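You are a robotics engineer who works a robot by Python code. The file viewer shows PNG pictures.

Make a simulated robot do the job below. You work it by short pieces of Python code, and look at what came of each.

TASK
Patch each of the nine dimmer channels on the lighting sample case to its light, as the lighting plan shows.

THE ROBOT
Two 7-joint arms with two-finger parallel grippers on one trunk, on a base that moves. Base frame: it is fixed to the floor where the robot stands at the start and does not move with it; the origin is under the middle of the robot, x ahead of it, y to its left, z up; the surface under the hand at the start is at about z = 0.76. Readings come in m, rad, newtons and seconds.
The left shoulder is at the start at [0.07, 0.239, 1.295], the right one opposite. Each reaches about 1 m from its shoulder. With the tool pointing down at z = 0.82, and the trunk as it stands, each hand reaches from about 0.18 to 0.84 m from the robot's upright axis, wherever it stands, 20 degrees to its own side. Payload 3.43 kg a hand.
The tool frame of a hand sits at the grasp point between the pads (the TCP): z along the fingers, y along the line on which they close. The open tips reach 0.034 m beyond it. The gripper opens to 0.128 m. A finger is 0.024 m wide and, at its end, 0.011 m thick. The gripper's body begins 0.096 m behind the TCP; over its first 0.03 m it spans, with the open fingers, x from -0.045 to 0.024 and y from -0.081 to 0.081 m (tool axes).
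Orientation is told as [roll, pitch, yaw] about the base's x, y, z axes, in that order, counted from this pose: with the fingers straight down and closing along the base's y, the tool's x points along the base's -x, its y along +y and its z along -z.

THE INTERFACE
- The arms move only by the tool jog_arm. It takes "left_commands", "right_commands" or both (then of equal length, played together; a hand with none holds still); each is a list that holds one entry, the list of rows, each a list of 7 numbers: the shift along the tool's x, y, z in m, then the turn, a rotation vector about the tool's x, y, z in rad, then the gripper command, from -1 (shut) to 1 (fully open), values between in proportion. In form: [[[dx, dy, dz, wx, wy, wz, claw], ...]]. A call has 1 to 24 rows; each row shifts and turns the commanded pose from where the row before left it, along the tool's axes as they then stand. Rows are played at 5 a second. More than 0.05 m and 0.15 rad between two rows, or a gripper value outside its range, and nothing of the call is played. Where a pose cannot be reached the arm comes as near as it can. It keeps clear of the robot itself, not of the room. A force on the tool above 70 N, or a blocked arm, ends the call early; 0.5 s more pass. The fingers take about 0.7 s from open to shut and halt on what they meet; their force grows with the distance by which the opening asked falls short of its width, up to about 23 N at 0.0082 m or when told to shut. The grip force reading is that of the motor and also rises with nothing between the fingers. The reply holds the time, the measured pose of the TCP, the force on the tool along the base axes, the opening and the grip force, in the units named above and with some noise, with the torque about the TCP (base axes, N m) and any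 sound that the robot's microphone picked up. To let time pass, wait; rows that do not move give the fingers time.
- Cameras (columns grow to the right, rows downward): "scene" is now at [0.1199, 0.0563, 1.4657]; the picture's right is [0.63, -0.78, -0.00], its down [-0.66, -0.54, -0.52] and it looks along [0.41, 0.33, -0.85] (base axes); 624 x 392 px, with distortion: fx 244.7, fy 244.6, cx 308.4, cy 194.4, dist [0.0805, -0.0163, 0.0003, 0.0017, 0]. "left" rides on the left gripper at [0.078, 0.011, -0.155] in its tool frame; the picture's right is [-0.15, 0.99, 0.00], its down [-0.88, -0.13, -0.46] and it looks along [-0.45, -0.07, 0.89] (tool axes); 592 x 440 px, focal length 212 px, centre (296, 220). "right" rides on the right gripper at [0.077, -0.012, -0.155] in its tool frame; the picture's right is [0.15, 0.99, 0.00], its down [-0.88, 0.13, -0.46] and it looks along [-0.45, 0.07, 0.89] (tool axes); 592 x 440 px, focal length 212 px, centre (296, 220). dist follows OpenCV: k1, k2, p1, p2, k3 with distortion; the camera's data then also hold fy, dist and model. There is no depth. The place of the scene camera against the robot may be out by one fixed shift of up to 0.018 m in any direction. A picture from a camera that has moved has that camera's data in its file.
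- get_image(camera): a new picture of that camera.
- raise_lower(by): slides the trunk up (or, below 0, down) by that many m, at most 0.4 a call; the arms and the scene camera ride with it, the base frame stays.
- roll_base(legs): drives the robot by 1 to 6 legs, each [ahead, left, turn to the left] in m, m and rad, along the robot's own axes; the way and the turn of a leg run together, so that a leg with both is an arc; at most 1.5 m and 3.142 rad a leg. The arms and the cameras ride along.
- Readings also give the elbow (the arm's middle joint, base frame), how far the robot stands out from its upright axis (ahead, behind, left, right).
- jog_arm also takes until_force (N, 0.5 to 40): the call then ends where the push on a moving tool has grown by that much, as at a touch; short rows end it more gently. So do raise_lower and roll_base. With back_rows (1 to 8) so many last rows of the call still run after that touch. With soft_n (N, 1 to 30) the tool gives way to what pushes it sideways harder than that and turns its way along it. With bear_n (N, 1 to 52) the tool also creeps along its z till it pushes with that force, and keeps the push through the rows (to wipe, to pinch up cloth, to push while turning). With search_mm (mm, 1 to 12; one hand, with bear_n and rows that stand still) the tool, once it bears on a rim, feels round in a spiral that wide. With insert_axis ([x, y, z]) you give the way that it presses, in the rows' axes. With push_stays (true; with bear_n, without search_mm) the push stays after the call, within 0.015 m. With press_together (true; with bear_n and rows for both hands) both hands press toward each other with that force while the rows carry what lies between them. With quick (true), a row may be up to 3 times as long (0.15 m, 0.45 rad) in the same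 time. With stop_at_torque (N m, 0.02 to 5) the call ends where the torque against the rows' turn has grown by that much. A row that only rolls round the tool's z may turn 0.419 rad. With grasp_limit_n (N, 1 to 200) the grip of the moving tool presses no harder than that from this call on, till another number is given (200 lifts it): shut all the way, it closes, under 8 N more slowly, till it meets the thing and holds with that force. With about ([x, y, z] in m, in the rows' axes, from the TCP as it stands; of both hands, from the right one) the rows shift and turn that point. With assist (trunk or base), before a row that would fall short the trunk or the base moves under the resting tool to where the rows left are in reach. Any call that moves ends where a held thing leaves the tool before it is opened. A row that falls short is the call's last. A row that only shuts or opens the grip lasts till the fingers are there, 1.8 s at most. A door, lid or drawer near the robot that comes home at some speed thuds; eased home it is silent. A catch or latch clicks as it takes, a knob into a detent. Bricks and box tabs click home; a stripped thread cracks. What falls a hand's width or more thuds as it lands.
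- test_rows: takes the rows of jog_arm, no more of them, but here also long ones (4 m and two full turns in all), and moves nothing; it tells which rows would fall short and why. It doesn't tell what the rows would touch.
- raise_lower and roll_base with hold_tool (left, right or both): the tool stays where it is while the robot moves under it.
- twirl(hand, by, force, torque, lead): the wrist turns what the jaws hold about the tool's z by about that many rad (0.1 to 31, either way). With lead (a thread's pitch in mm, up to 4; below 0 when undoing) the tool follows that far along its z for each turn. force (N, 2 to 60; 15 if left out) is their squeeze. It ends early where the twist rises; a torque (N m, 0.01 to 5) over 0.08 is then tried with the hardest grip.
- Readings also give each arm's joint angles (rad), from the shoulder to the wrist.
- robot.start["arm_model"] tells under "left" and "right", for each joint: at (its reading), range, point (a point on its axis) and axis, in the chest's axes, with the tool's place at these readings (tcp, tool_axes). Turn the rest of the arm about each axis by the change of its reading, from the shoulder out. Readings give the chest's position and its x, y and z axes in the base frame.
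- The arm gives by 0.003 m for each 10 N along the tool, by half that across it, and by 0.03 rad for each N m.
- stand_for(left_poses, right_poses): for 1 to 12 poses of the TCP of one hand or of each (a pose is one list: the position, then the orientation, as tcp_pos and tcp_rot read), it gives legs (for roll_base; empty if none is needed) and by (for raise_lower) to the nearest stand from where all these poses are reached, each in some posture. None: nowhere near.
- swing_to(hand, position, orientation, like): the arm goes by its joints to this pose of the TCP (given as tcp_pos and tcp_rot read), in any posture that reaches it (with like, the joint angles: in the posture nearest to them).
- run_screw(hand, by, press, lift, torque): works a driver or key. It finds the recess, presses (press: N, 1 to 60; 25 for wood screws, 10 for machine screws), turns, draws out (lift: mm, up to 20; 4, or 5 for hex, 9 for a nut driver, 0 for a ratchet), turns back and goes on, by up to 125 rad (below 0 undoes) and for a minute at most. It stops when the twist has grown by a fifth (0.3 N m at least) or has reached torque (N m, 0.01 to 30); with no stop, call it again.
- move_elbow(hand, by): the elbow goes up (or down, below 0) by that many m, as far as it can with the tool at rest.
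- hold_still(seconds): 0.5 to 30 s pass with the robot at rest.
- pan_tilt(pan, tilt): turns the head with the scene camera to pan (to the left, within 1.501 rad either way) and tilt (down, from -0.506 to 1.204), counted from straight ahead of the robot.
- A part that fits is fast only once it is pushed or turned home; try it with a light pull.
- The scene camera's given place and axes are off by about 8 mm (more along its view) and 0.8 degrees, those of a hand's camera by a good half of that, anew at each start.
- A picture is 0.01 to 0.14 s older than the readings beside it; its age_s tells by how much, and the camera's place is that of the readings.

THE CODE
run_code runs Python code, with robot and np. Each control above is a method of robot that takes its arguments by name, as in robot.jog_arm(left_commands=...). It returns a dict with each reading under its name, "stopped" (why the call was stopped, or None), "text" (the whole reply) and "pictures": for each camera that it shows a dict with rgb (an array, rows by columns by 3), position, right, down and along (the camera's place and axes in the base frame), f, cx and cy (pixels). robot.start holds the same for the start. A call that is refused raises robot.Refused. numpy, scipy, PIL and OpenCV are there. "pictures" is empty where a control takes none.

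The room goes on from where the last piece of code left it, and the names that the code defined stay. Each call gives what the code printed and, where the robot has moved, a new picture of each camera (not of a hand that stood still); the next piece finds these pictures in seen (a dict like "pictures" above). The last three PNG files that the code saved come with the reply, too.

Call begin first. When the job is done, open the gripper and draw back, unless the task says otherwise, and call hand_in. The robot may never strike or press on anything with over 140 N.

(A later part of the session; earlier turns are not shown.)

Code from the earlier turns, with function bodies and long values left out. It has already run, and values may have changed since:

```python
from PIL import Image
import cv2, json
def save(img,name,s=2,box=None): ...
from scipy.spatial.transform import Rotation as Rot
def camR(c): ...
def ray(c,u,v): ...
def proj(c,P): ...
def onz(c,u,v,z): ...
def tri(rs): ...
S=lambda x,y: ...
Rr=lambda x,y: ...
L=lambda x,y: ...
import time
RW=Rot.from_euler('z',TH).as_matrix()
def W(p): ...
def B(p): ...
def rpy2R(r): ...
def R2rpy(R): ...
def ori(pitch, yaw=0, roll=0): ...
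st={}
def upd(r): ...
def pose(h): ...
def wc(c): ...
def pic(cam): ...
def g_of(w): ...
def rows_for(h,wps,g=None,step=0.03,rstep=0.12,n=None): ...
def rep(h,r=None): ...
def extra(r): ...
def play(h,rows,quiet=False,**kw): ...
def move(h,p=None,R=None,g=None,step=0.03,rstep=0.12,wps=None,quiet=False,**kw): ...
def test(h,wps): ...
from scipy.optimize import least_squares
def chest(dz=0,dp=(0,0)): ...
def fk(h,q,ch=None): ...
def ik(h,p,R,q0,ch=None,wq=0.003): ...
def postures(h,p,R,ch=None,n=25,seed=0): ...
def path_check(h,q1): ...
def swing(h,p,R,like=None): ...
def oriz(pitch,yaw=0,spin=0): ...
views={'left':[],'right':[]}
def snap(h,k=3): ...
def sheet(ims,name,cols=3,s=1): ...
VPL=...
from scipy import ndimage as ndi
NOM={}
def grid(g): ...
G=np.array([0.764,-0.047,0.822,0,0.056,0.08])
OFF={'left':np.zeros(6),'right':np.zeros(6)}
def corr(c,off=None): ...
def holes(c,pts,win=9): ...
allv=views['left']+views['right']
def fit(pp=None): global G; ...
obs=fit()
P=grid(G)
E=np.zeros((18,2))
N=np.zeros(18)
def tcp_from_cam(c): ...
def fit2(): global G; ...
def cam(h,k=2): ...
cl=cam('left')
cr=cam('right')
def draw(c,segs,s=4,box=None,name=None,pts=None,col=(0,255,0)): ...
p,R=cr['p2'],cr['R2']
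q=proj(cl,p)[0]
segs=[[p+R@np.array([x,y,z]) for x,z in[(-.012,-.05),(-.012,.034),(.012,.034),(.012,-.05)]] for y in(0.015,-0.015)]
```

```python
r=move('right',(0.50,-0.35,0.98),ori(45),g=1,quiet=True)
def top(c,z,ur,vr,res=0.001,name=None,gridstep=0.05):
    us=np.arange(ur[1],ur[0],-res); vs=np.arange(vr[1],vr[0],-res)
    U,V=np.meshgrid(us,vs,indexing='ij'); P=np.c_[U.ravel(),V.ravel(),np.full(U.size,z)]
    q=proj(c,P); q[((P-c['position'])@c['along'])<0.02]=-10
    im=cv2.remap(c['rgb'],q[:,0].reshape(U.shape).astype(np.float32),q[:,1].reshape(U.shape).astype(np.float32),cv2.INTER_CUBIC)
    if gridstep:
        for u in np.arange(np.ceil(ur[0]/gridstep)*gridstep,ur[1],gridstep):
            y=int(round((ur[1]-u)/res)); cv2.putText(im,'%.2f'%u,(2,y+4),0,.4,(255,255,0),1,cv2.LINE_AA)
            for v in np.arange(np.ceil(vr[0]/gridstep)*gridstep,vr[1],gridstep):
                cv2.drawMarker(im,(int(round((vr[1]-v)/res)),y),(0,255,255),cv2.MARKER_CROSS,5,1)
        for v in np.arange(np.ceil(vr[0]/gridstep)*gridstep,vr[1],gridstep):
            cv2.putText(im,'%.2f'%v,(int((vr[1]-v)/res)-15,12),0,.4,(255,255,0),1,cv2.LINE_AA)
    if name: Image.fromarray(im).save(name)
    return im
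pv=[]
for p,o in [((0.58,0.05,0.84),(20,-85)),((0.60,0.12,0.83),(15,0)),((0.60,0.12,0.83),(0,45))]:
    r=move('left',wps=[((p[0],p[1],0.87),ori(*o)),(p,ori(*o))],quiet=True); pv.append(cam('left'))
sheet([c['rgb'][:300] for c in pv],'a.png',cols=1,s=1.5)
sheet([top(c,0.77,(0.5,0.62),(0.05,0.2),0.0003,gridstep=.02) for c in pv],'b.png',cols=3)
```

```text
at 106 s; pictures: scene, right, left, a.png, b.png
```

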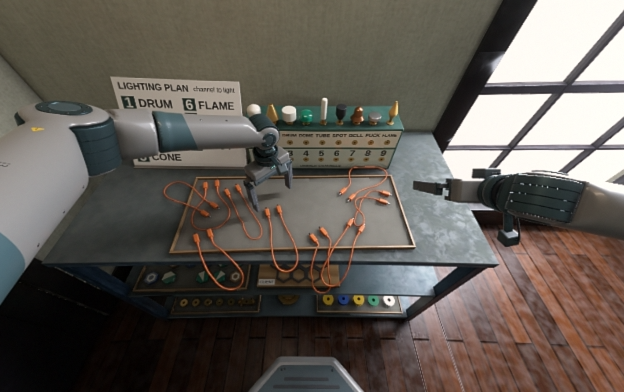

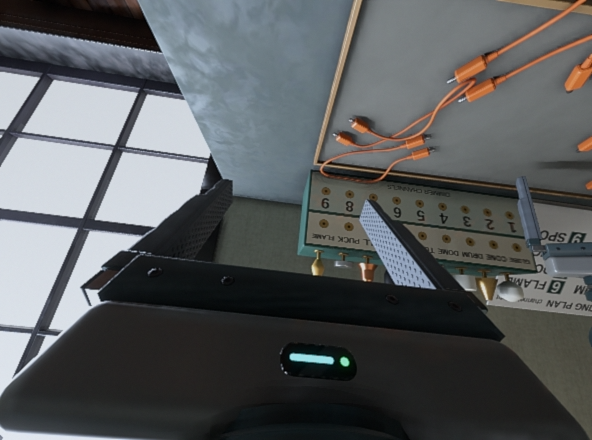

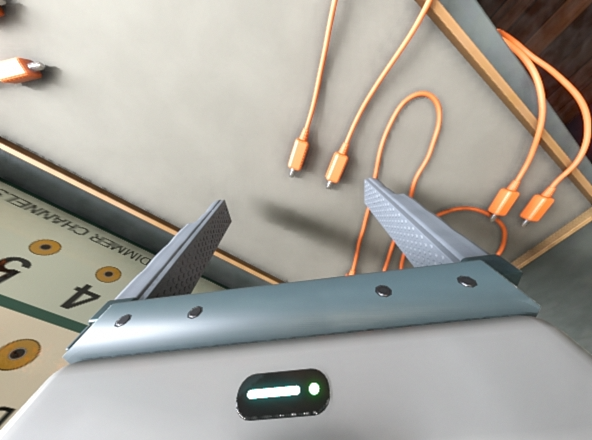

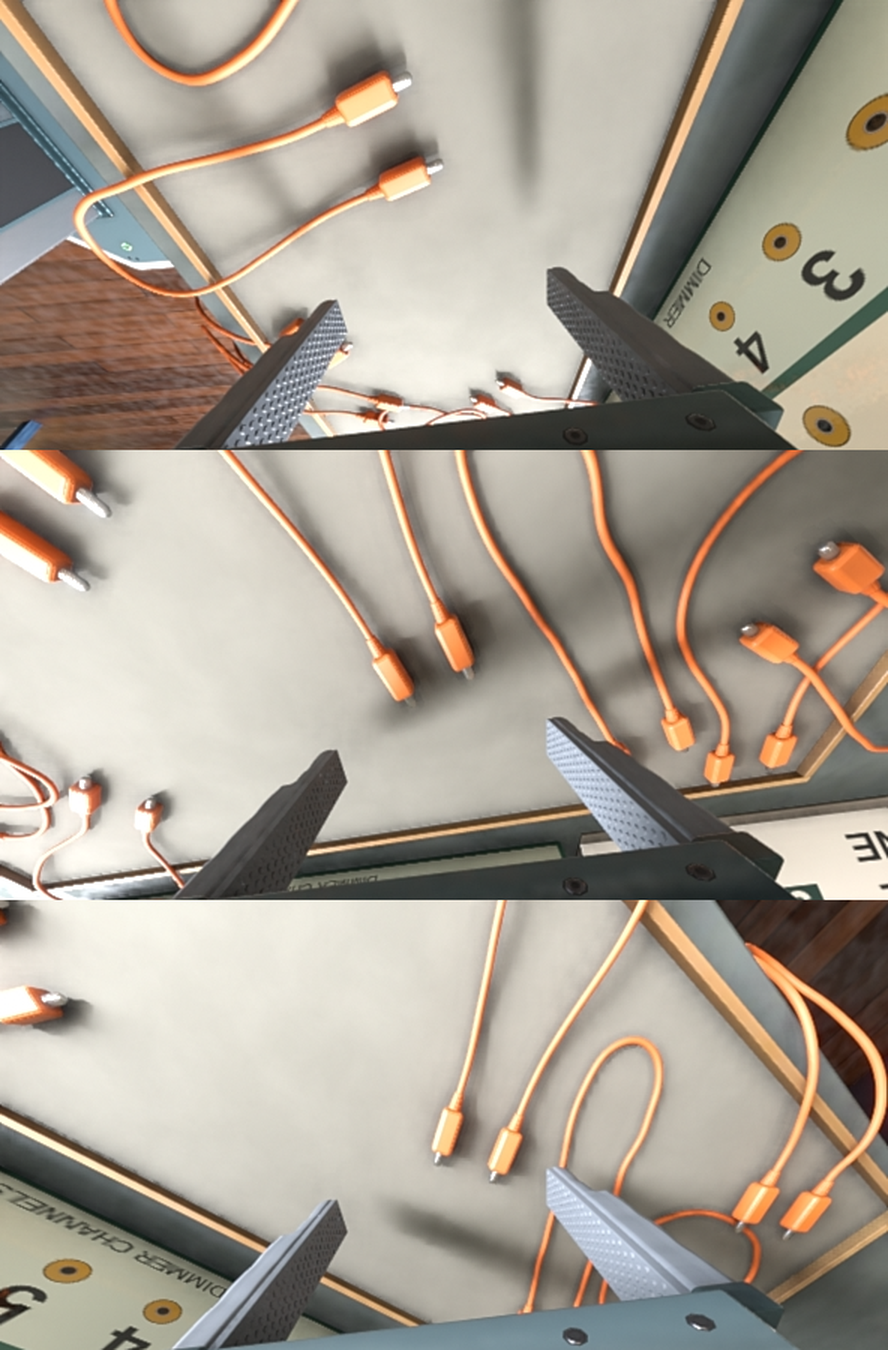

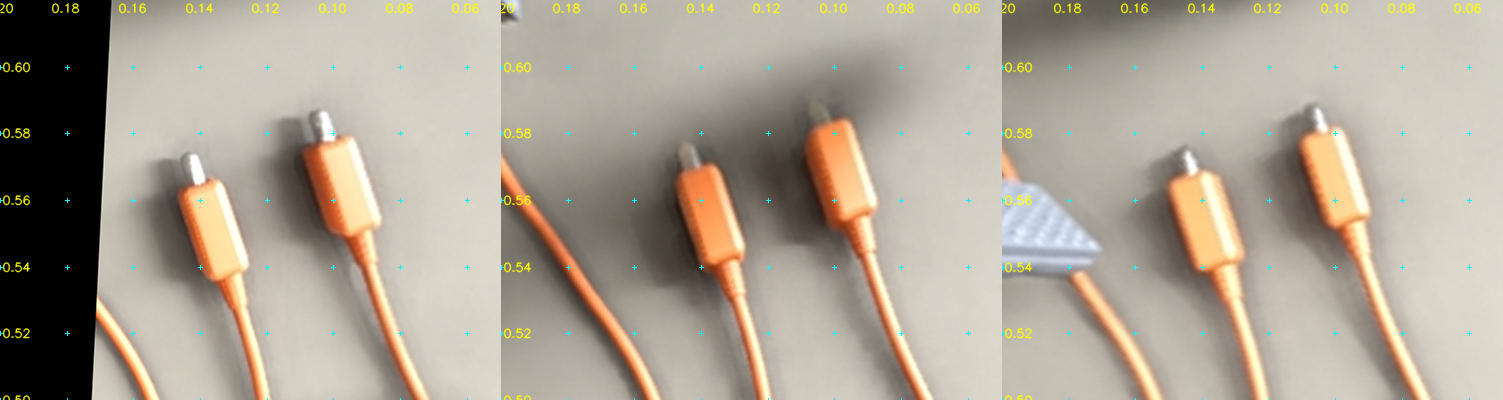

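```python
def orange(c):
    if 'om' not in c:
        im=c['rgb'].astype(float)
        c['om']=(im[...,0]-im[...,2]*0.75-im[...,1]*0.25)/(im[...,0]+40)
    return c['om']
DIM=[0.027,0.013,0.0015]
def plugpts(dim=None):
    Lb,w,r=dim or DIM
    d=np.array([[1,0,0],[0,1,0],[0,0,1],[0,.707,.707],[.707,.707,0],[.707,0,.707]])*r
    box=np.array([(np.array([Lb/2-r,w/2-r,w/2-r])+e)*s for s in[(a,b,c) for a in(-1,1) for b in(-1,1) for c in(-1,1)] for e in d])
    a=np.linspace(0,2*np.pi,10,endpoint=False); circ=lambda x,r:np.c_[np.full(10,x),r*np.cos(a),r*np.sin(a)]
    return box,np.r_[circ(-Lb/2,.0036),circ(-Lb/2-.011,.0026)],np.r_[circ(Lb/2,.003),circ(Lb/2+.009,.003),circ(Lb/2+.011,.0015)]
def sdf(q,px):
    hull=q[cv2.convexHull(q.astype(np.float32),returnPoints=False)[:,0]]
    e=np.roll(hull,-1,0)-hull; n=np.c_[e[:,1],-e[:,0]]; n/=np.linalg.norm(n,axis=1)[:,None]+1e-12
    if ((hull.mean(0)-hull[0])@n[0])>0: n=-n
    return (px@n.T-(hull*n).sum(1)).max(1)
def plugR(x): return Rot.from_euler('ZYX',[x[3],-x[4],x[5]]).as_matrix()   # yaw, nose-up pitch, roll
def selfmask(c):
    # pixels hidden by the hand's own fingers / body
    if 'sm' not in c:
        m=np.zeros(c['rgb'].shape[:2],np.uint8)
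        if 'p2' in c:
            w=c.get('w',0.128)/2
            for s in(-1,1):
                for (z0,z1,t) in((0.0,0.034,0.011),(-0.096,0.003,0.018)):
                    P=np.array([[x,s*y,z] for x in(-.0125,.0125) for y in(w,w+t) for z in(z0,z1)])
                    q=proj(c,c['p2']+P@c['R2'].T); cv2.fillConvexPoly(m,cv2.convexHull(np.round(q).astype(np.int32)),1)
            P=np.array([[x,y,z] for x in(-.045,.024) for y in(-.085,.085) for z in(-0.096,-0.11)])
            q=proj(c,c['p2']+P@c['R2'].T); cv2.fillConvexPoly(m,cv2.convexHull(np.round(q).astype(np.int32)),1)
        c['sm']=m>0
    return c['sm']
def fitplug(cs,x0,sig=(.01,.01,.01,1,1,1),dims=False,rounds=(2.5,1.2,0.6),prior=None,shift=0.4):
    x=np.r_[x0,DIM[:2] if dims else []]; x0=np.array(x0 if prior is None else prior,float); sig=np.array(sig); nx=len(x)
    x=np.r_[x,np.zeros(2*len(cs))]
    for soft in rounds:
        data=[]
        for c in cs:
            box,cone,pin=plugpts(); R=plugR(x); q=proj(c,x[:3]+box@R.T); m=int(3+soft*3)
            x0_,y0_=np.floor(q.min(0)).astype(int)-m-4; x1_,y1_=np.ceil(q.max(0)).astype(int)+m+4
            H,Wd=c['rgb'].shape[:2]
            yy,xx=np.mgrid[max(y0_,0):max(min(y1_,H),0),max(x0_,0):max(min(x1_,Wd),0)]; px=np.c_[xx.ravel(),yy.ravel()]
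            if len(px)<20 or ((x[:3]-c['position'])@c['along'])<0.03: data.append(None); continue
            d=np.minimum(sdf(q,px),sdf(proj(c,x[:3]+cone@R.T),px)); dp=sdf(proj(c,x[:3]+pin@R.T),px)
            tail=sdf(proj(c,x[:3]+(cone*[1,1.3,1.3]-[0.011,0,0])@R.T),px)
            o=orange(c)[px[:,1],px[:,0]]; ok=(abs(d)<m)&(tail>1)&~selfmask(c)[px[:,1],px[:,0]]
            if soft<2: ok&=(dp>0.5)
            if ok.sum()<20 or (d[ok]<0).sum()<5 or (d[ok]>1.5).sum()<5: data.append(None); continue
            hi=np.percentile(o[ok],88); lo=np.percentile(o[ok],25)
            t=np.clip(((o-lo)/max(hi-lo,.15)-0.1)/0.7,0,1)
            data.append((c,px[ok].astype(float),t[ok]))
        def f(x):
            box,cone,pin=plugpts([x[6],x[7],DIM[2]] if dims else None); R=plugR(x); res=[(x[:6]-x0)/sig*0.5,x[nx:]/shift*0.5]
            for i,dd in enumerate(data):
                if dd is None: continue
                c,px,t=dd; sh=x[nx+2*i:nx+2*i+2]
                d=np.minimum(sdf(proj(c,x[:3]+box@R.T)+sh,px),sdf(proj(c,x[:3]+cone@R.T)+sh,px))
                res.append(1/(1+np.exp(np.clip(d/soft*1.5,-30,30)))-t)
            return np.concatenate(res)
        s=least_squares(f,x,x_scale=np.r_[[1e-3]*3,[.05]*3,[1e-3]*(nx-6),[1]*(len(x)-nx)],max_nfev=25); x=s.x
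    return x[:nx],np.sqrt(np.mean(s.fun**2))
def plugsegs(x):
    Lb,w,_=DIM; R=plugR(x); a=Lb/2;b=w/2
    sq=lambda t:[(t,-b,-b),(t,b,-b),(t,b,b),(t,-b,b),(t,-b,-b)]
    S_=[sq(a),sq(-a)]+[[(-a,y,z),(a,y,z)] for y in(-b,b) for z in(-b,b)]+[[(a,0,0),(a+.011,0,0)],[(-a,0,0),(-a-.011,0,0)]]
    return [x[:3]+np.array(s)@R.T for s in S_]
def crop(c,P,segs=(),half=35,s=6,pts=None):
    q=proj(c,P)[0].astype(int); return draw(c,segs,s,(q[0]-half,q[1]-half,q[0]+half,q[1]+half),pts=pts)
ims=[]
for x0 in([0.552,0.137,0.773,0.25,0,0],[0.566,0.098,0.773,0.25,0,0]):
    t=time.time()
    best=min((fitplug(pv+[cl],x0[:5]+[r0],dims=True) for r0 in(-.4,.4)),key=lambda a:a[1]); x,e=best
    print(x,e,time.time()-t); ims+=[crop(c,x[:3],plugsegs(x)) for c in pv+[cl]]
sheet(ims,'a.png',4)
```

```text
[0.5519 0.1387 0.7779 0.3348 0.0613 0.5878 0.0287 0.0096] 0.21626255229978955 6.5762059688568115
[ 0.5645  0.1015  0.7753  0.3461 -0.056   0.0469  0.0275  0.0111] 0.19108523597163204 6.669270992279053
at 106 s; pictures: a.png
```

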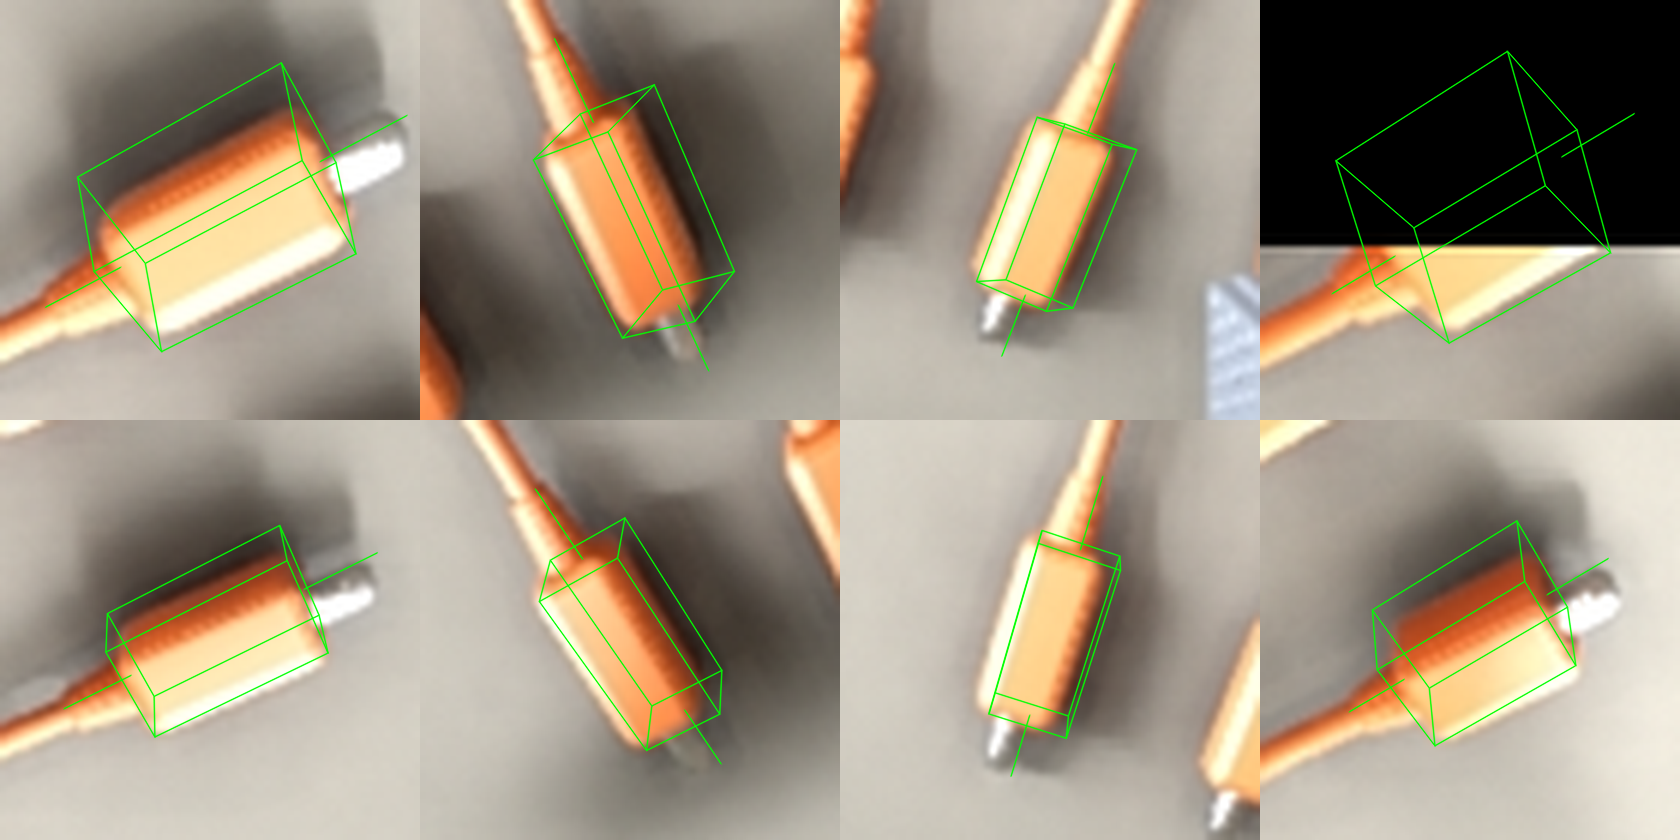

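```python
def orange(c):
    if 'om2' not in c:
        im=c['rgb'].astype(float); Rr_=im[...,0]
        ch=(Rr_-im[...,2]*0.7-im[...,1]*0.3)/(Rr_+40)
        a=np.clip((ch-0.12)/0.16,0,1)
        bg=cv2.medianBlur(np.where(a>.5,0,c['rgb'][...,0]).astype(np.uint8),1)
        bg=ndi.percentile_filter(cv2.resize(bg,None,fx=.25,fy=.25,interpolation=cv2.INTER_NEAREST),75,size=15)
        bg=cv2.resize(bg,(im.shape[1],im.shape[0])).astype(float)
        b=np.clip((Rr_-bg-12)/np.clip((255-bg)*.5,12,35),0,1)*ndi.binary_dilation(a>.5,iterations=8)
        c['om2']=np.maximum(a,b)
    return c['om2']
def fitplug(cs,x0,sig=(.01,.01,.01,1,1,1),dims=False,rounds=(2.5,1.2,0.6),prior=None,shift=0.4):
    x=np.r_[x0,DIM[:2] if dims else []]; x0=np.array(x0 if prior is None else prior,float); sig=np.array(sig); nx=len(x)
    x=np.r_[x,np.zeros(2*len(cs))]
    for soft in rounds:
        data=[]
        for c in cs:
            box,cone,pin=plugpts(); R=plugR(x); q=proj(c,x[:3]+box@R.T); m=int(2.5+soft*2.5)
            x0_,y0_=np.floor(q.min(0)).astype(int)-m-4; x1_,y1_=np.ceil(q.max(0)).astype(int)+m+4
            H,Wd=c['rgb'].shape[:2]
            if ((x[:3]-c['position'])@c['along'])<0.03: data.append(None); continue
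            yy,xx=np.mgrid[max(y0_,0):max(min(y1_,H),max(y0_,0)),max(x0_,0):max(min(x1_,Wd),max(x0_,0))]; px=np.c_[xx.ravel(),yy.ravel()]
            if len(px)<20: data.append(None); continue
            d=np.minimum(sdf(q,px),sdf(proj(c,x[:3]+cone@R.T),px)); dp=sdf(proj(c,x[:3]+pin@R.T),px)
            tail=sdf(proj(c,x[:3]+(cone*[1,1.3,1.3]-[0.011,0,0])@R.T),px)
            ok=(abs(d)<m)&(tail>1)&~selfmask(c)[px[:,1],px[:,0]]&((dp>0.5)|(d<-1.5))
            if ok.sum()<20: data.append(None); continue
            data.append((c,px[ok].astype(float),orange(c)[px[ok,1],px[ok,0]]))
        def f(x):
            box,cone,pin=plugpts([x[6],x[7],DIM[2]] if dims else None); R=plugR(x); res=[(x[:6]-x0)/sig*0.5,x[nx:]/shift*0.5]
            for i,dd in enumerate(data):
                if dd is None: continue
                c,px,t=dd; sh=x[nx+2*i:nx+2*i+2]
                d=np.minimum(sdf(proj(c,x[:3]+box@R.T)+sh,px),sdf(proj(c,x[:3]+cone@R.T)+sh,px))-0.25
                res.append(1/(1+np.exp(np.clip(d/soft*2,-30,30)))-t)
            return np.concatenate(res)
        s=least_squares(f,x,x_scale=np.r_[[1e-3]*3,[.05]*3,[1e-3]*(nx-6),[1]*(len(x)-nx)],max_nfev=15,ftol=1e-4); x=s.x
    return x[:nx],np.sqrt(np.mean(s.fun**2))
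DIM=[0.027,0.012,0.002]
ims=[]
for x0 in([0.552,0.137,0.773,0.25,0,0],[0.566,0.098,0.773,0.25,0,0]):
    t=time.time()
    x,e=min((fitplug(pv+[cl],x0[:5]+[r0],dims=True) for r0 in(-.4,.4)),key=lambda a:a[1])
    print(x,e,time.time()-t); ims+=[crop(c,x[:3],plugsegs(x)) for c in pv+[cl]]
sheet(ims,'a.png',4)
sheet([np.dstack([orange(c)*255]*3).astype(np.uint8)[:300] for c in pv+[cr]],'b.png',2)
```

```text
[0.5522 0.1371 0.7768 0.3143 0.0254 1.0258 0.0287 0.0124] 0.16608922133457044 2.433680534362793
[0.5647 0.1002 0.7758 0.3423 0.0047 0.3386 0.0284 0.0125] 0.1451625217514572 2.046872138977051
at 106 s; pictures: a.png, b.png
```

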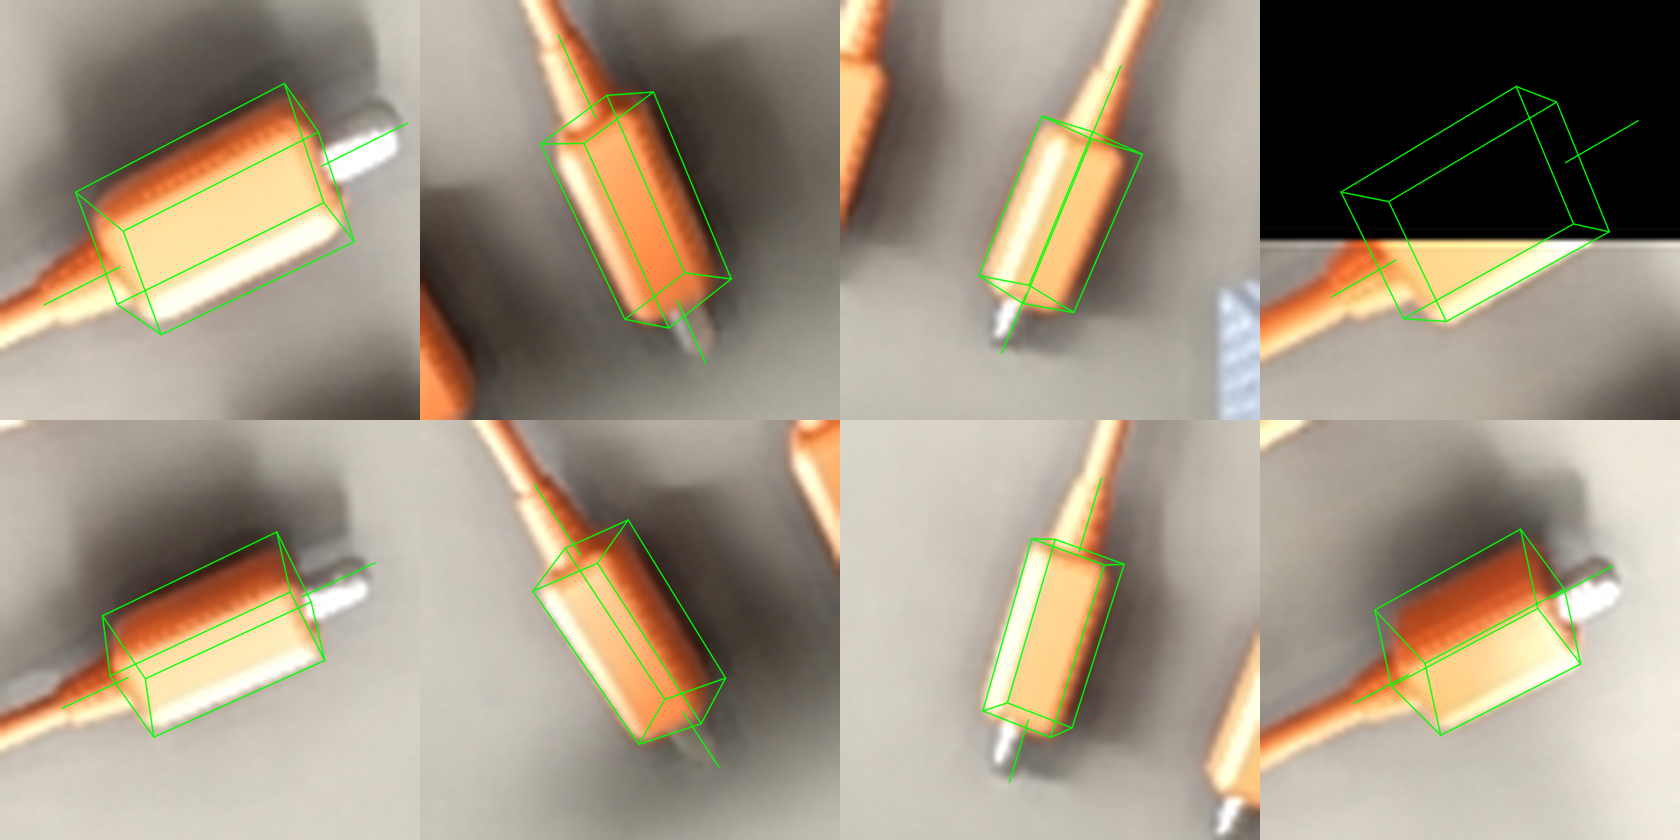

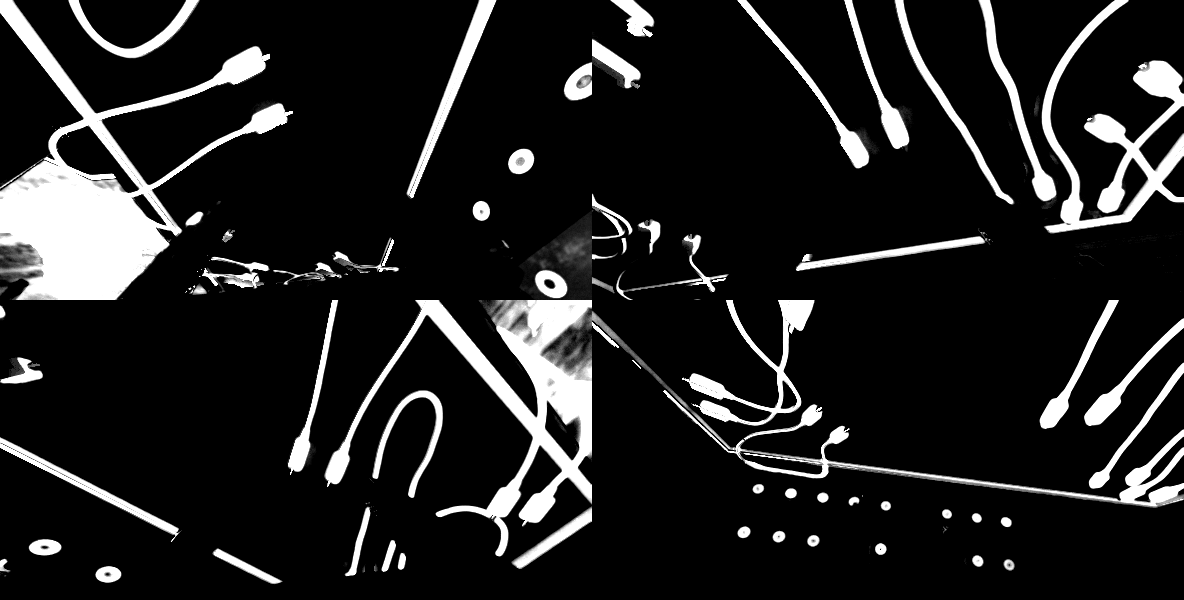

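```python
DIM=[0.028,0.012,0.002]
def cpose(h):
    c=pic(h); c['h']=h; return tcp_from_cam(c)
def lowcorner(p,R): 
    return min((p+R@np.array([x,y,0.034]) for x in(-.012,.012) for y in(-.011,.011)),key=lambda a:a[2])
r=move('left',(0.6,0.1,0.88),ori(30),quiet=True)
r=move('left',(0.63,0.03,0.815),ori(40),g=-0.9,quiet=True)
r=move('left',(0.63,0.03,0.795),step=0.001,until_force=3)
p,R=cpose('left'); print('low corner',lowcorner(p,R),W(st['left_contact_force']))
r=move('left',(0.6,0.05,0.88),ori(40),quiet=True)
r=move('left',(0.58,0.3,0.96),ori(10),g=1,quiet=True); tl=cam('left')
r=move('right',(0.6,-0.05,0.9),ori(40),g=-0.9,quiet=True)
r=move('right',(0.63,-0.03,0.815),ori(40),quiet=True)
r=move('right',(0.63,-0.03,0.795),step=0.001,until_force=3)
p,R=cpose('right'); print('low corner',lowcorner(p,R),W(st['right_contact_force']))
r=move('right',(0.6,-0.05,0.9),ori(40),quiet=True)
r=move('right',(0.60,-0.15,0.96),ori(10),g=1,quiet=True); tr=cam('right')
a=top(tl,0.775,(0.3,0.8),(0.03,0.53),0.0006);b=top(tr,0.775,(0.3,0.8),(-0.4,0.03),0.0006)
Image.fromarray(np.hstack([a,b])).save('a.png')
```

```text
>> ["left joints allow a turn about the tool's z of: [5.236, -2.443]", "stopped in row 20 (left hand): the force on the tool changed by as much as was asked; the commanded pose now lies on the row's line, as far along as the tool got"]
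  STOPPED stopped in row 20 (left hand): the force on the tool changed by as much as was asked; the commanded pose now lies on the row's line, as far along as the tool got
left pos [0.629  0.028  0.8003] z [ 0.6419 -0.0039 -0.7668] y [ 0.0051  1.     -0.0008] F [0.3 0.4 0.6] w 0.0071 gf 0.0 elbow [0.408 0.311 1.158]
low corner [0.6407 0.0175 0.7664] [0.2845 0.4232 0.6   ]
  >> ["right joints allow a turn about the tool's z of: [2.443, -5.236]", "stopped in row 17 (right hand): the force on the tool changed by as much as was asked; the commanded pose now lies on the row's line, as far along as the tool got"]
  STOPPED stopped in row 17 (right hand): the force on the tool changed by as much as was asked; the commanded pose now lies on the row's line, as far along as the tool got
right pos [ 0.6304 -0.0293  0.8016] z [ 0.6411  0.0043 -0.7674] y [-0.0048  1.      0.0015] F [1.1 0.2 0.3] w 0.0071 gf 0.1 elbow [ 0.351 -0.335  1.061]
low corner [ 0.6429 -0.0391  0.7669] [1.0615 0.2081 0.3   ]
at 130 s; pictures: scene, right, left, a.png
```

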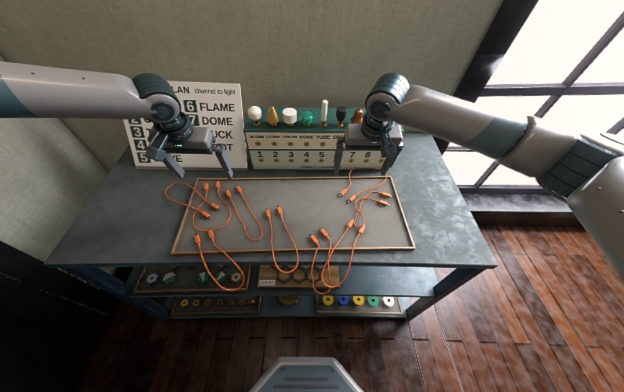

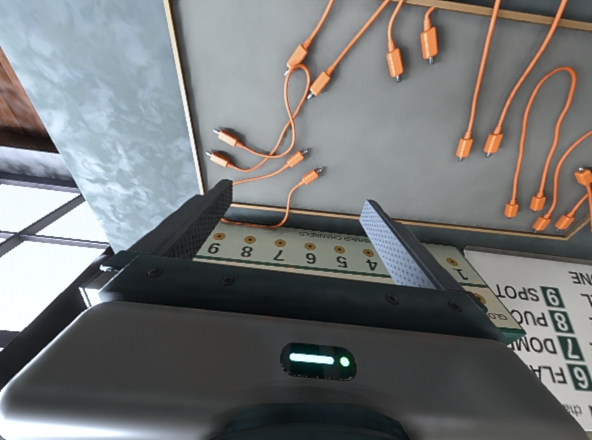

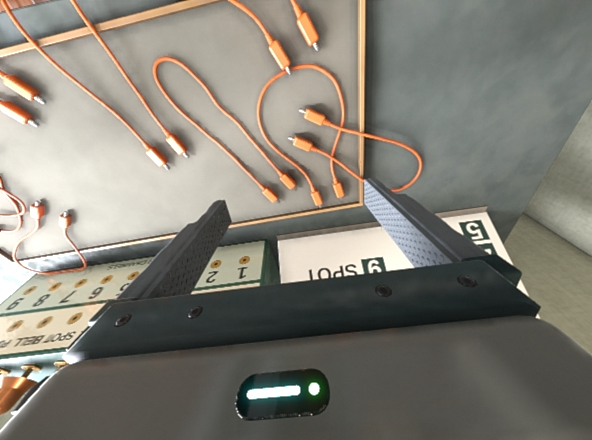

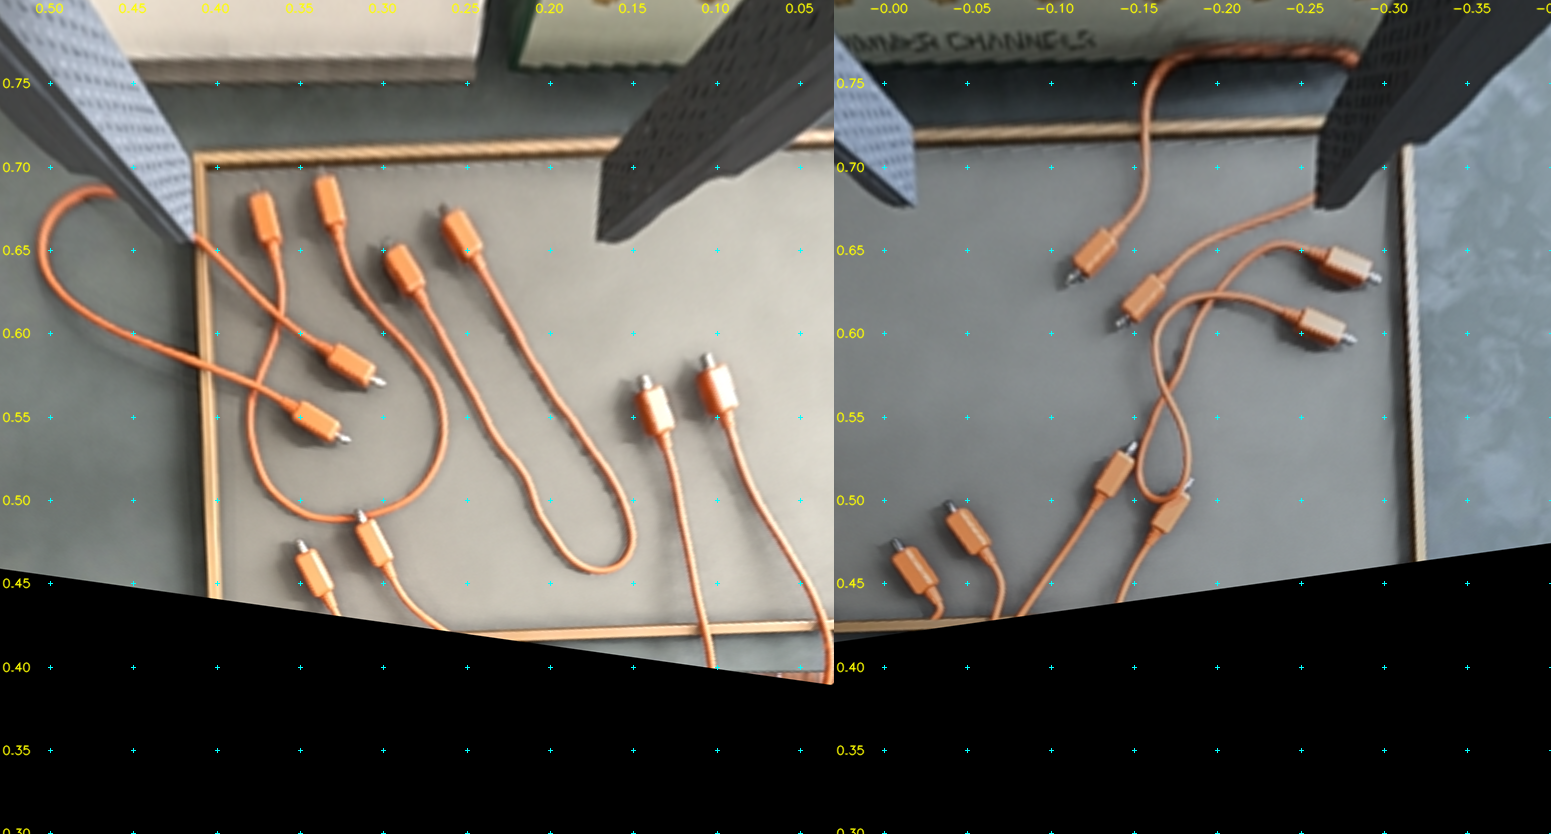

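```python
campose={}
def upd(r):
    for k,v in r.items():
        if k!='pictures': st[k]=v
    for h in('left','right'):
        if h in r.get('pictures',{}):
            c=wc(r['pictures'][h]); c['h']=h; campose[h]=(r['time'],)+tcp_from_cam(c)
    return r
def rawpose(h): return W(st[h+'_tcp_pos']), RW.T@rpy2R(st[h+'_tcp_rot'])
def pose(h):
    if h not in campose or campose[h][0]!=st['time']: upd(robot.get_image(camera=h))
    p,R=rawpose(h); _,pc,Rc=campose[h]
    return 0.35*p+0.65*pc, Rot.from_matrix([R,Rc]).mean([.35,.65]).as_matrix()
def extra(r):
    keys=list(robot.start.keys())+['left joints allow','right joints allow']
    return [l for l in r['text'].split('\n') if not any(l.startswith(k) for k in keys)]
def cam(h,k=2,wait=True):
    if wait: upd(robot.hold_still(seconds=0.5))
    cs=[pic(h) for i in range(k)]; c=cs[-1]; c['h']=h
    c['rgb']=np.clip(np.mean([x['rgb'].astype(float) for x in cs],0)+.5,0,255).astype(np.uint8)
    cc=corr(c); cc['p2'],cc['R2']=tcp_from_cam(c); cc['w']=st[h+'_gripper_width']; cc['p'],cc['R']=pose(h); return cc
ZF=0.7668; PITCH=45
def grasp_pose(x,pitch=None,back=0.0065,zc=None):
    R=ori(PITCH if pitch is None else pitch,np.degrees(x[3])); a=np.array([np.cos(x[3]),np.sin(x[3]),0])
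    c=x[:3]-back*a; c[2]=ZF+0.0012 if zc is None else zc
    return c-R@np.array([.012,0,.034]),R
def fine(h,p,R,g=None,tol=0.0008,n=2,**kw):
    for i in range(n):
        p0,R0_=pose(h)
        if np.linalg.norm(p-p0)<tol and Rot.from_matrix(R0_.T@R).magnitude()<0.008: break
        move(h,p,R,g=g,quiet=True,step=0.01,**kw)
def setgrip(h,g,n=1,**kw): return play(h,[[0,0,0,0,0,0,g]]*n,**kw)
def fitshow(cs,x0,name='a.png',sig=(.01,.01,.002,1,.08,1),rolls=(-.4,.4),half=35,s=6):
    x0=np.array(x0,float)
    x,e=min((fitplug(cs,np.r_[x0[:5],r0],sig=sig,prior=np.r_[x0[:5],r0]) for r0 in rolls),key=lambda a:a[1])
    print('plug',x[:3],'deg',np.degrees(x[3:]).round(1),'err',round(e,3))
    ims=[crop(c,x[:3],plugsegs(x),half,s) for c in cs]
    if name: sheet(ims,name,4)
    return x,ims
def fingersegs(p,R,w):
    return [[p+R@np.array([x,s*y,0.034]) for x,y in[(-.012,w/2),(.012,w/2),(.012,w/2+.011),(-.012,w/2+.011),(-.012,w/2)]] for s in(-1,1)]
r=move('right',(0.55,-0.25,0.95),ori(45),quiet=True)
xa=np.array([0.5522,0.1371,0.776,0.3143,0.0254,1.0258])
p,R=grasp_pose(xa); print(test('left',[(p+[0,0,.1],R),(p,R)]))
r=move('left',wps=[(p+[0,0,.1],R),(p+[0,0,.03],R)],g=g_of(0.027))
c1=cam('left'); xa,_=fitshow(pv+[c1],xa)
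```

```text
Traceback (most recent call last):
  File "code5", line 35, in move
    rows=rows_for(h,wps or [(p,R)],g,step,rstep)
  File "code5", line 5, in rows_for
    p,R=pose(h); rows=[]
        ~~~~^^^
  File "code21", line 12, in pose
    if h not in campose or campose[h][0]!=st['time']: upd(robot.get_image(camera=h))
                                                      ~~~^^^^^^^^^^^^^^^^^^^^^^^^^^^
  File "code21", line 8, in upd
    c=wc(r['pictures'][h]); c['h']=h; campose[h]=(r['time'],)+tcp_from_cam(c)
                                                  ~^^^^^^^^
KeyError: 'time'
at 130 s; pictures: none, as the robot has not moved
```

```python
r=robot.get_image(camera='left'); print(r.keys(),r['text'])
def upd(r):
    for k,v in r.items():
        if k!='pictures': st[k]=v
    for h in('left','right'):
        if h in r.get('pictures',{}):
            c=wc(r['pictures'][h]); c['h']=h; campose[h]=(st['time'],)+tcp_from_cam(c)
    return r
r=move('right',(0.55,-0.25,0.95),ori(45),quiet=True)
xa=np.array([0.5522,0.1371,0.776,0.3143,0.0254,1.0258])
p,R=grasp_pose(xa); print(test('left',[(p+[0,0,.1],R),(p,R)]))
r=move('left',wps=[(p+[0,0,.1],R),(p+[0,0,.03],R)],g=g_of(0.027))
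c1=cam('left'); xa,_=fitshow(pv+[c1],xa)
```

```text
dict_keys(['stopped', 'text', 'taken', 'pictures']) taken
every row is in reach
left pos [0.5316 0.1282 0.833 ] z [ 0.6729  0.222  -0.7057] y [-0.311   0.9504  0.0024] F [-0.2 -0.4 -0.3] w 0.0272 gf 0.1 elbow [0.389 0.374 1.161]
plug [0.5517 0.1373 0.7761] deg [ 18.4   5.9 -35.1] err 0.186
at 136 s; pictures: scene, right, left, a.png
```

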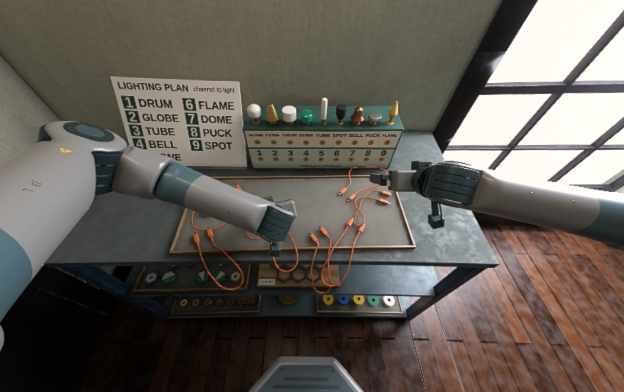

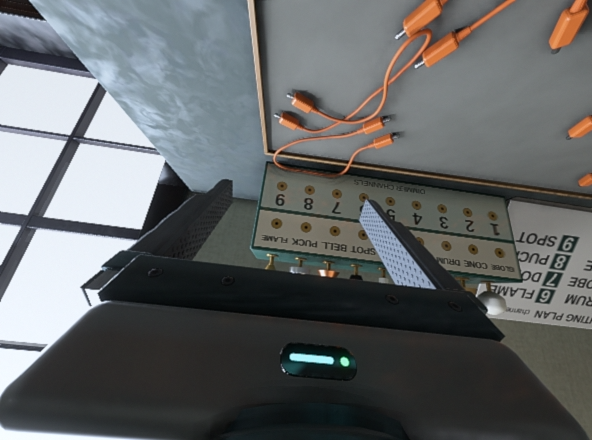

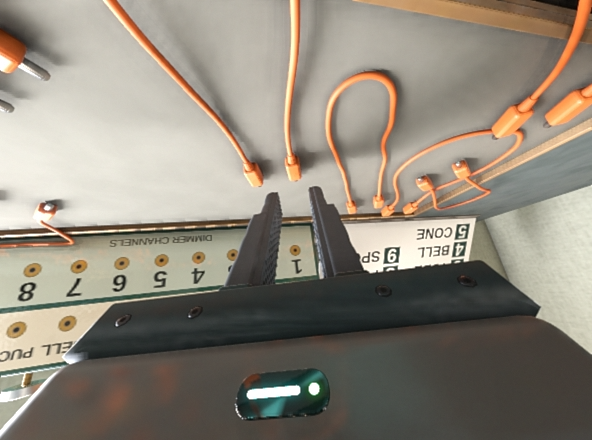

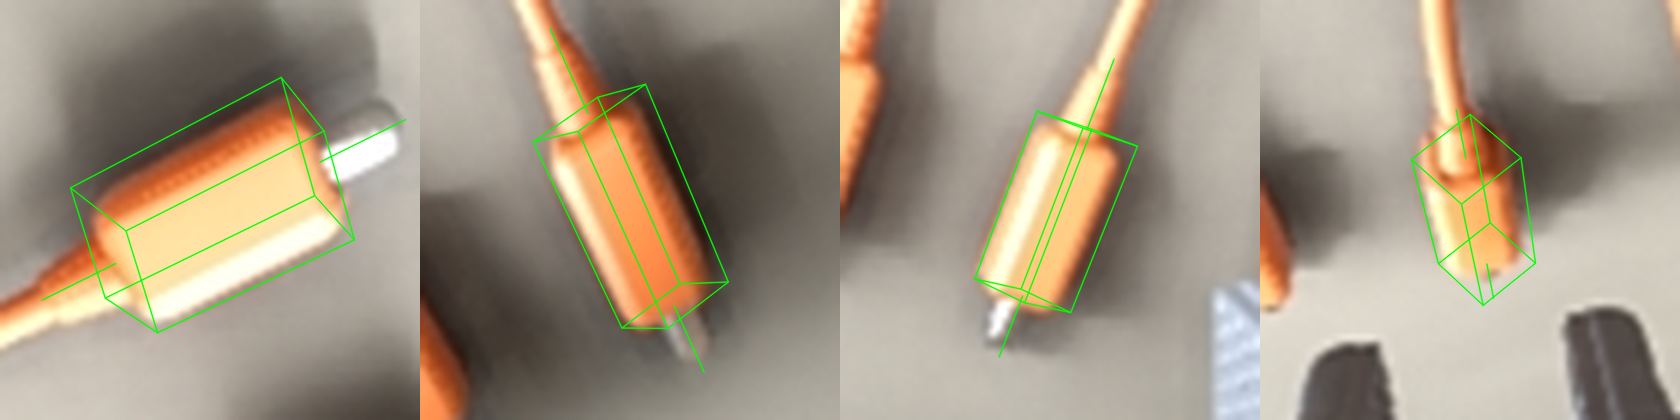

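```python
def chroma(c):
    if 'ch' not in c:
        im=c['rgb'].astype(float); Rr_=im[...,0]
        c['ch']=np.clip(((Rr_-im[...,2]*0.7-im[...,1]*0.3)/(Rr_+40)-0.12)/0.16,0,1)
    return c['ch']
def fitplug(cs,x0,sig=(.01,.01,.01,1,1,1),dims=False,rounds=(2.5,1.2,0.6),prior=None,shift=0.4,occl=None):
    x=np.r_[x0,DIM[:2] if dims else []]; x0=np.array(x0 if prior is None else prior,float); sig=np.array(sig); nx=len(x)
    x=np.r_[x,np.zeros(2*len(cs))]
    for soft in rounds:
        data=[]
        for c in cs:
            box,cone,pin=plugpts(); R=plugR(x); q=proj(c,x[:3]+box@R.T); m=int(2.5+soft*2.5)
            x0_,y0_=np.floor(q.min(0)).astype(int)-m-4; x1_,y1_=np.ceil(q.max(0)).astype(int)+m+4
            H,Wd=c['rgb'].shape[:2]
            if ((x[:3]-c['position'])@c['along'])<0.03: data.append(None); continue
            yy,xx=np.mgrid[max(y0_,0):max(min(y1_,H),max(y0_,0)),max(x0_,0):max(min(x1_,Wd),max(x0_,0))]; px=np.c_[xx.ravel(),yy.ravel()]
            if len(px)<20: data.append(None); continue
            d=np.minimum(sdf(q,px),sdf(proj(c,x[:3]+cone@R.T),px)); dp=sdf(proj(c,x[:3]+pin@R.T),px)
            tail=sdf(proj(c,x[:3]+(cone*[1,1.1,1.1]-[0.011,0,0])@R.T),px)
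            ok=(abs(d)<m)&(tail>0.5)&~selfmask(c)[px[:,1],px[:,0]]
            if (x[:3]-c['position'])@R[:,0]<0.02: ok&=(dp>0.5)
            if ok.sum()<20: data.append(None); continue
            t=np.where(dp<1,chroma(c)[px[:,1],px[:,0]],orange(c)[px[:,1],px[:,0]])
            data.append((c,px[ok].astype(float),t[ok]))
        def f(x):
            box,cone,pin=plugpts([x[6],x[7],DIM[2]] if dims else None); R=plugR(x); res=[(x[:6]-x0)/sig*0.5,x[nx:]/shift*0.5]
            for i,dd in enumerate(data):
                if dd is None: continue
                c,px,t=dd; sh=x[nx+2*i:nx+2*i+2]
                d=np.minimum(sdf(proj(c,x[:3]+box@R.T)+sh,px),sdf(proj(c,x[:3]+cone@R.T)+sh,px))-0.25
                res.append(1/(1+np.exp(np.clip(d/soft*2,-30,30)))-t)
            return np.concatenate(res)
        s=least_squares(f,x,x_scale=np.r_[[1e-3]*3,[.05]*3,[1e-3]*(nx-6),[1]*(len(x)-nx)],max_nfev=15,ftol=1e-4); x=s.x
    return x[:nx],np.sqrt(np.mean(s.fun**2))
xa,ims=fitshow(pv+[c1],xa,name=None)
p,R=grasp_pose(xa)
fine('left',p+[0,0,0.012],R)
r=move('left',p,R,step=0.004,until_force=4)
c2=cam('left'); print(c2['p']-p)
sheet(ims+[crop(c2,xa[:3],plugsegs(xa)+fingersegs(c2['p2'],c2['R2'],c2['w'])),crop(c2,xa[:3])],'a.png',4)
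```

```text
plug [0.5517 0.1373 0.7758] deg [ 18.5   6.1 -35.4] err 0.187
left pos [0.5304 0.1313 0.8013] z [ 0.67    0.223  -0.7081] y [-0.3197  0.9475 -0.0041] F [-0.1  0.6  0.1] w 0.0272 gf 0.1 elbow [0.384 0.372 1.141]
[-0.0006  0.0013  0.0007]
at 139 s; pictures: scene, left, a.png
```

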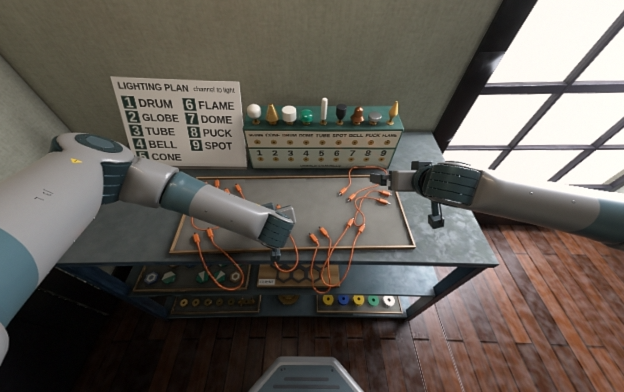

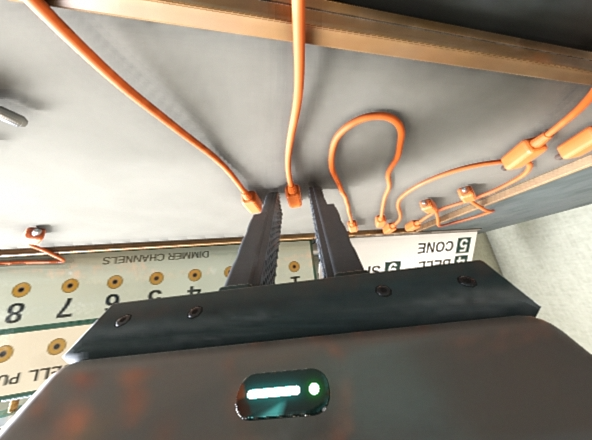

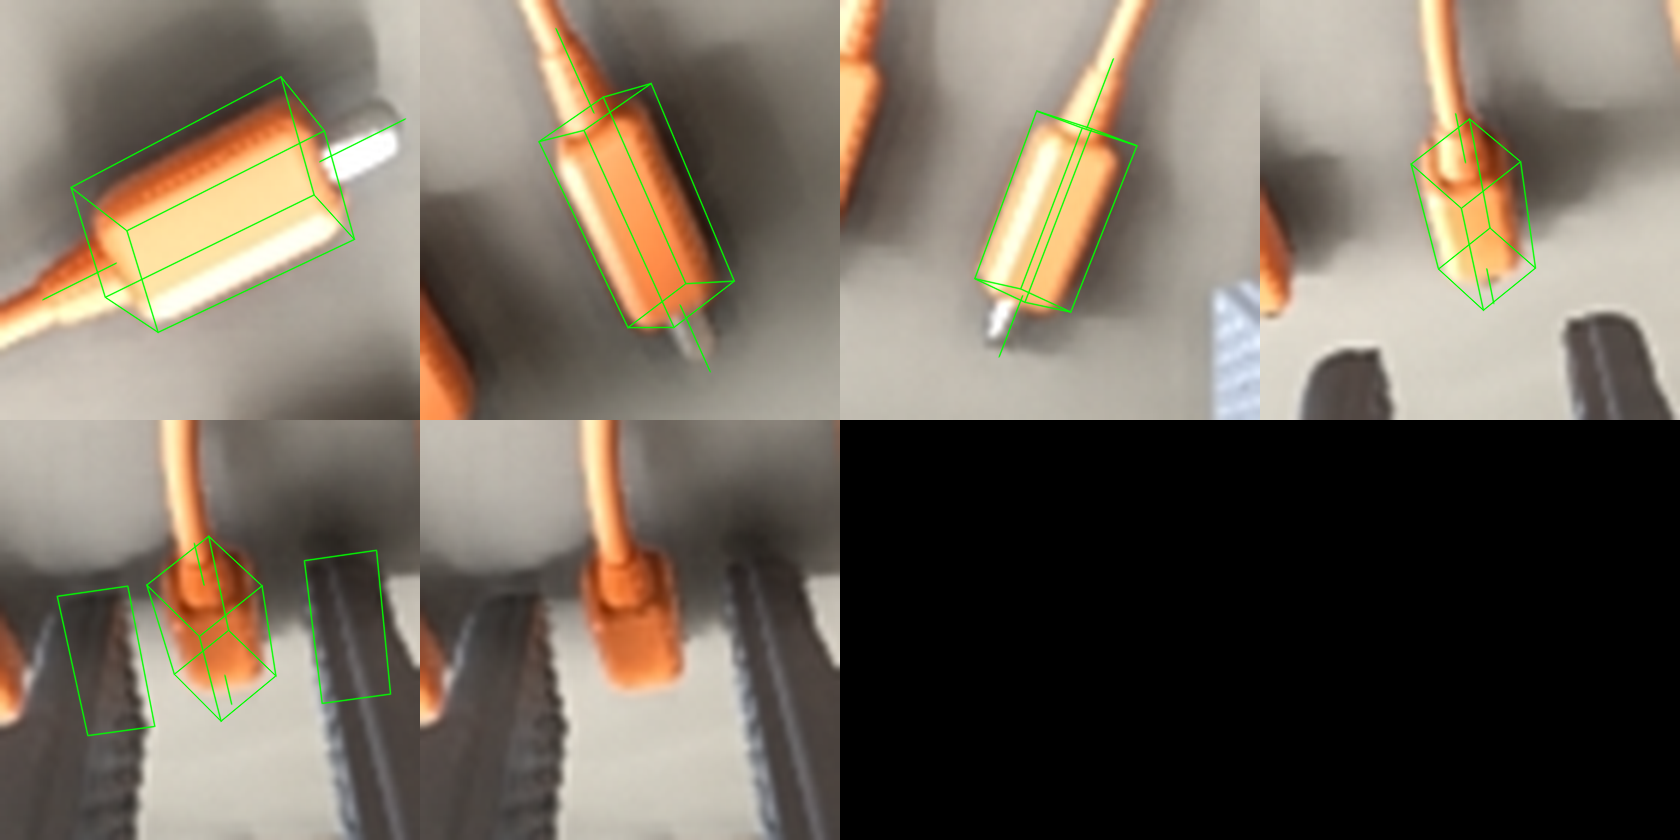

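```python
x,e=fitplug(pv+[c1,c2],np.r_[xa[:4],0,0],sig=(.01,.01,.01,1,.1,.001),dims=True); print(x,e); xa=x[:6]
r=setgrip('left',-1); r=setgrip('left',-1,2); rep('left'); print(extra(r))
c3=cam('left')
r=move('left',p+[0,0,0.05],R,step=0.01)
c4=cam('left')
def held(c,x,pg,Rg): # plug pose carried from the grasp pose
    Rm=c['R2']@Rg.T; Rp=Rm@plugR(x); e=Rot.from_matrix(Rp).as_euler('ZYX'); return np.r_[c['p2']+Rm@(x[:3]-pg),e[0],-e[1],e[2]]
x4=held(c4,xa,c3['p2'],c3['R2'])
sheet([crop(c2,xa[:3],plugsegs(xa)),crop(c3,xa[:3],plugsegs(xa)),crop(c4,x4[:3],plugsegs(x4)),crop(c4,x4[:3])],'a.png',4)
```

```text
[ 0.5521  0.1373  0.7745  0.3196 -0.0605 -0.0001  0.028   0.014 ] 0.17634627532463082
  >> ['left_mean force: [0.13, -0.26, -0.25]', 'right_mean force: [0.07, 0.0, -0.18]']
  >> ['left_mean force: [-0.25, -0.07, -0.09]', 'right_mean force: [-0.32, 0.13, 0.01]']
left pos [0.5302 0.1312 0.8014] z [ 0.6692  0.2229 -0.7088] y [-0.3188  0.9478 -0.0029] F [-0.3  0.2 -0.3] w 0.0119 gf 23.2 elbow [0.384 0.372 1.141]
['left_mean force: [-0.25, -0.07, -0.09]', 'right_mean force: [-0.32, 0.13, 0.01]']
left pos [0.5304 0.1307 0.8507] z [ 0.668   0.2224 -0.7102] y [-0.3189  0.9478 -0.0031] F [-0.8 -0.4 -0.6] w 0.0119 gf 22.6 elbow [0.389 0.382 1.168]
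at 142 s; pictures: scene, left, a.png
```

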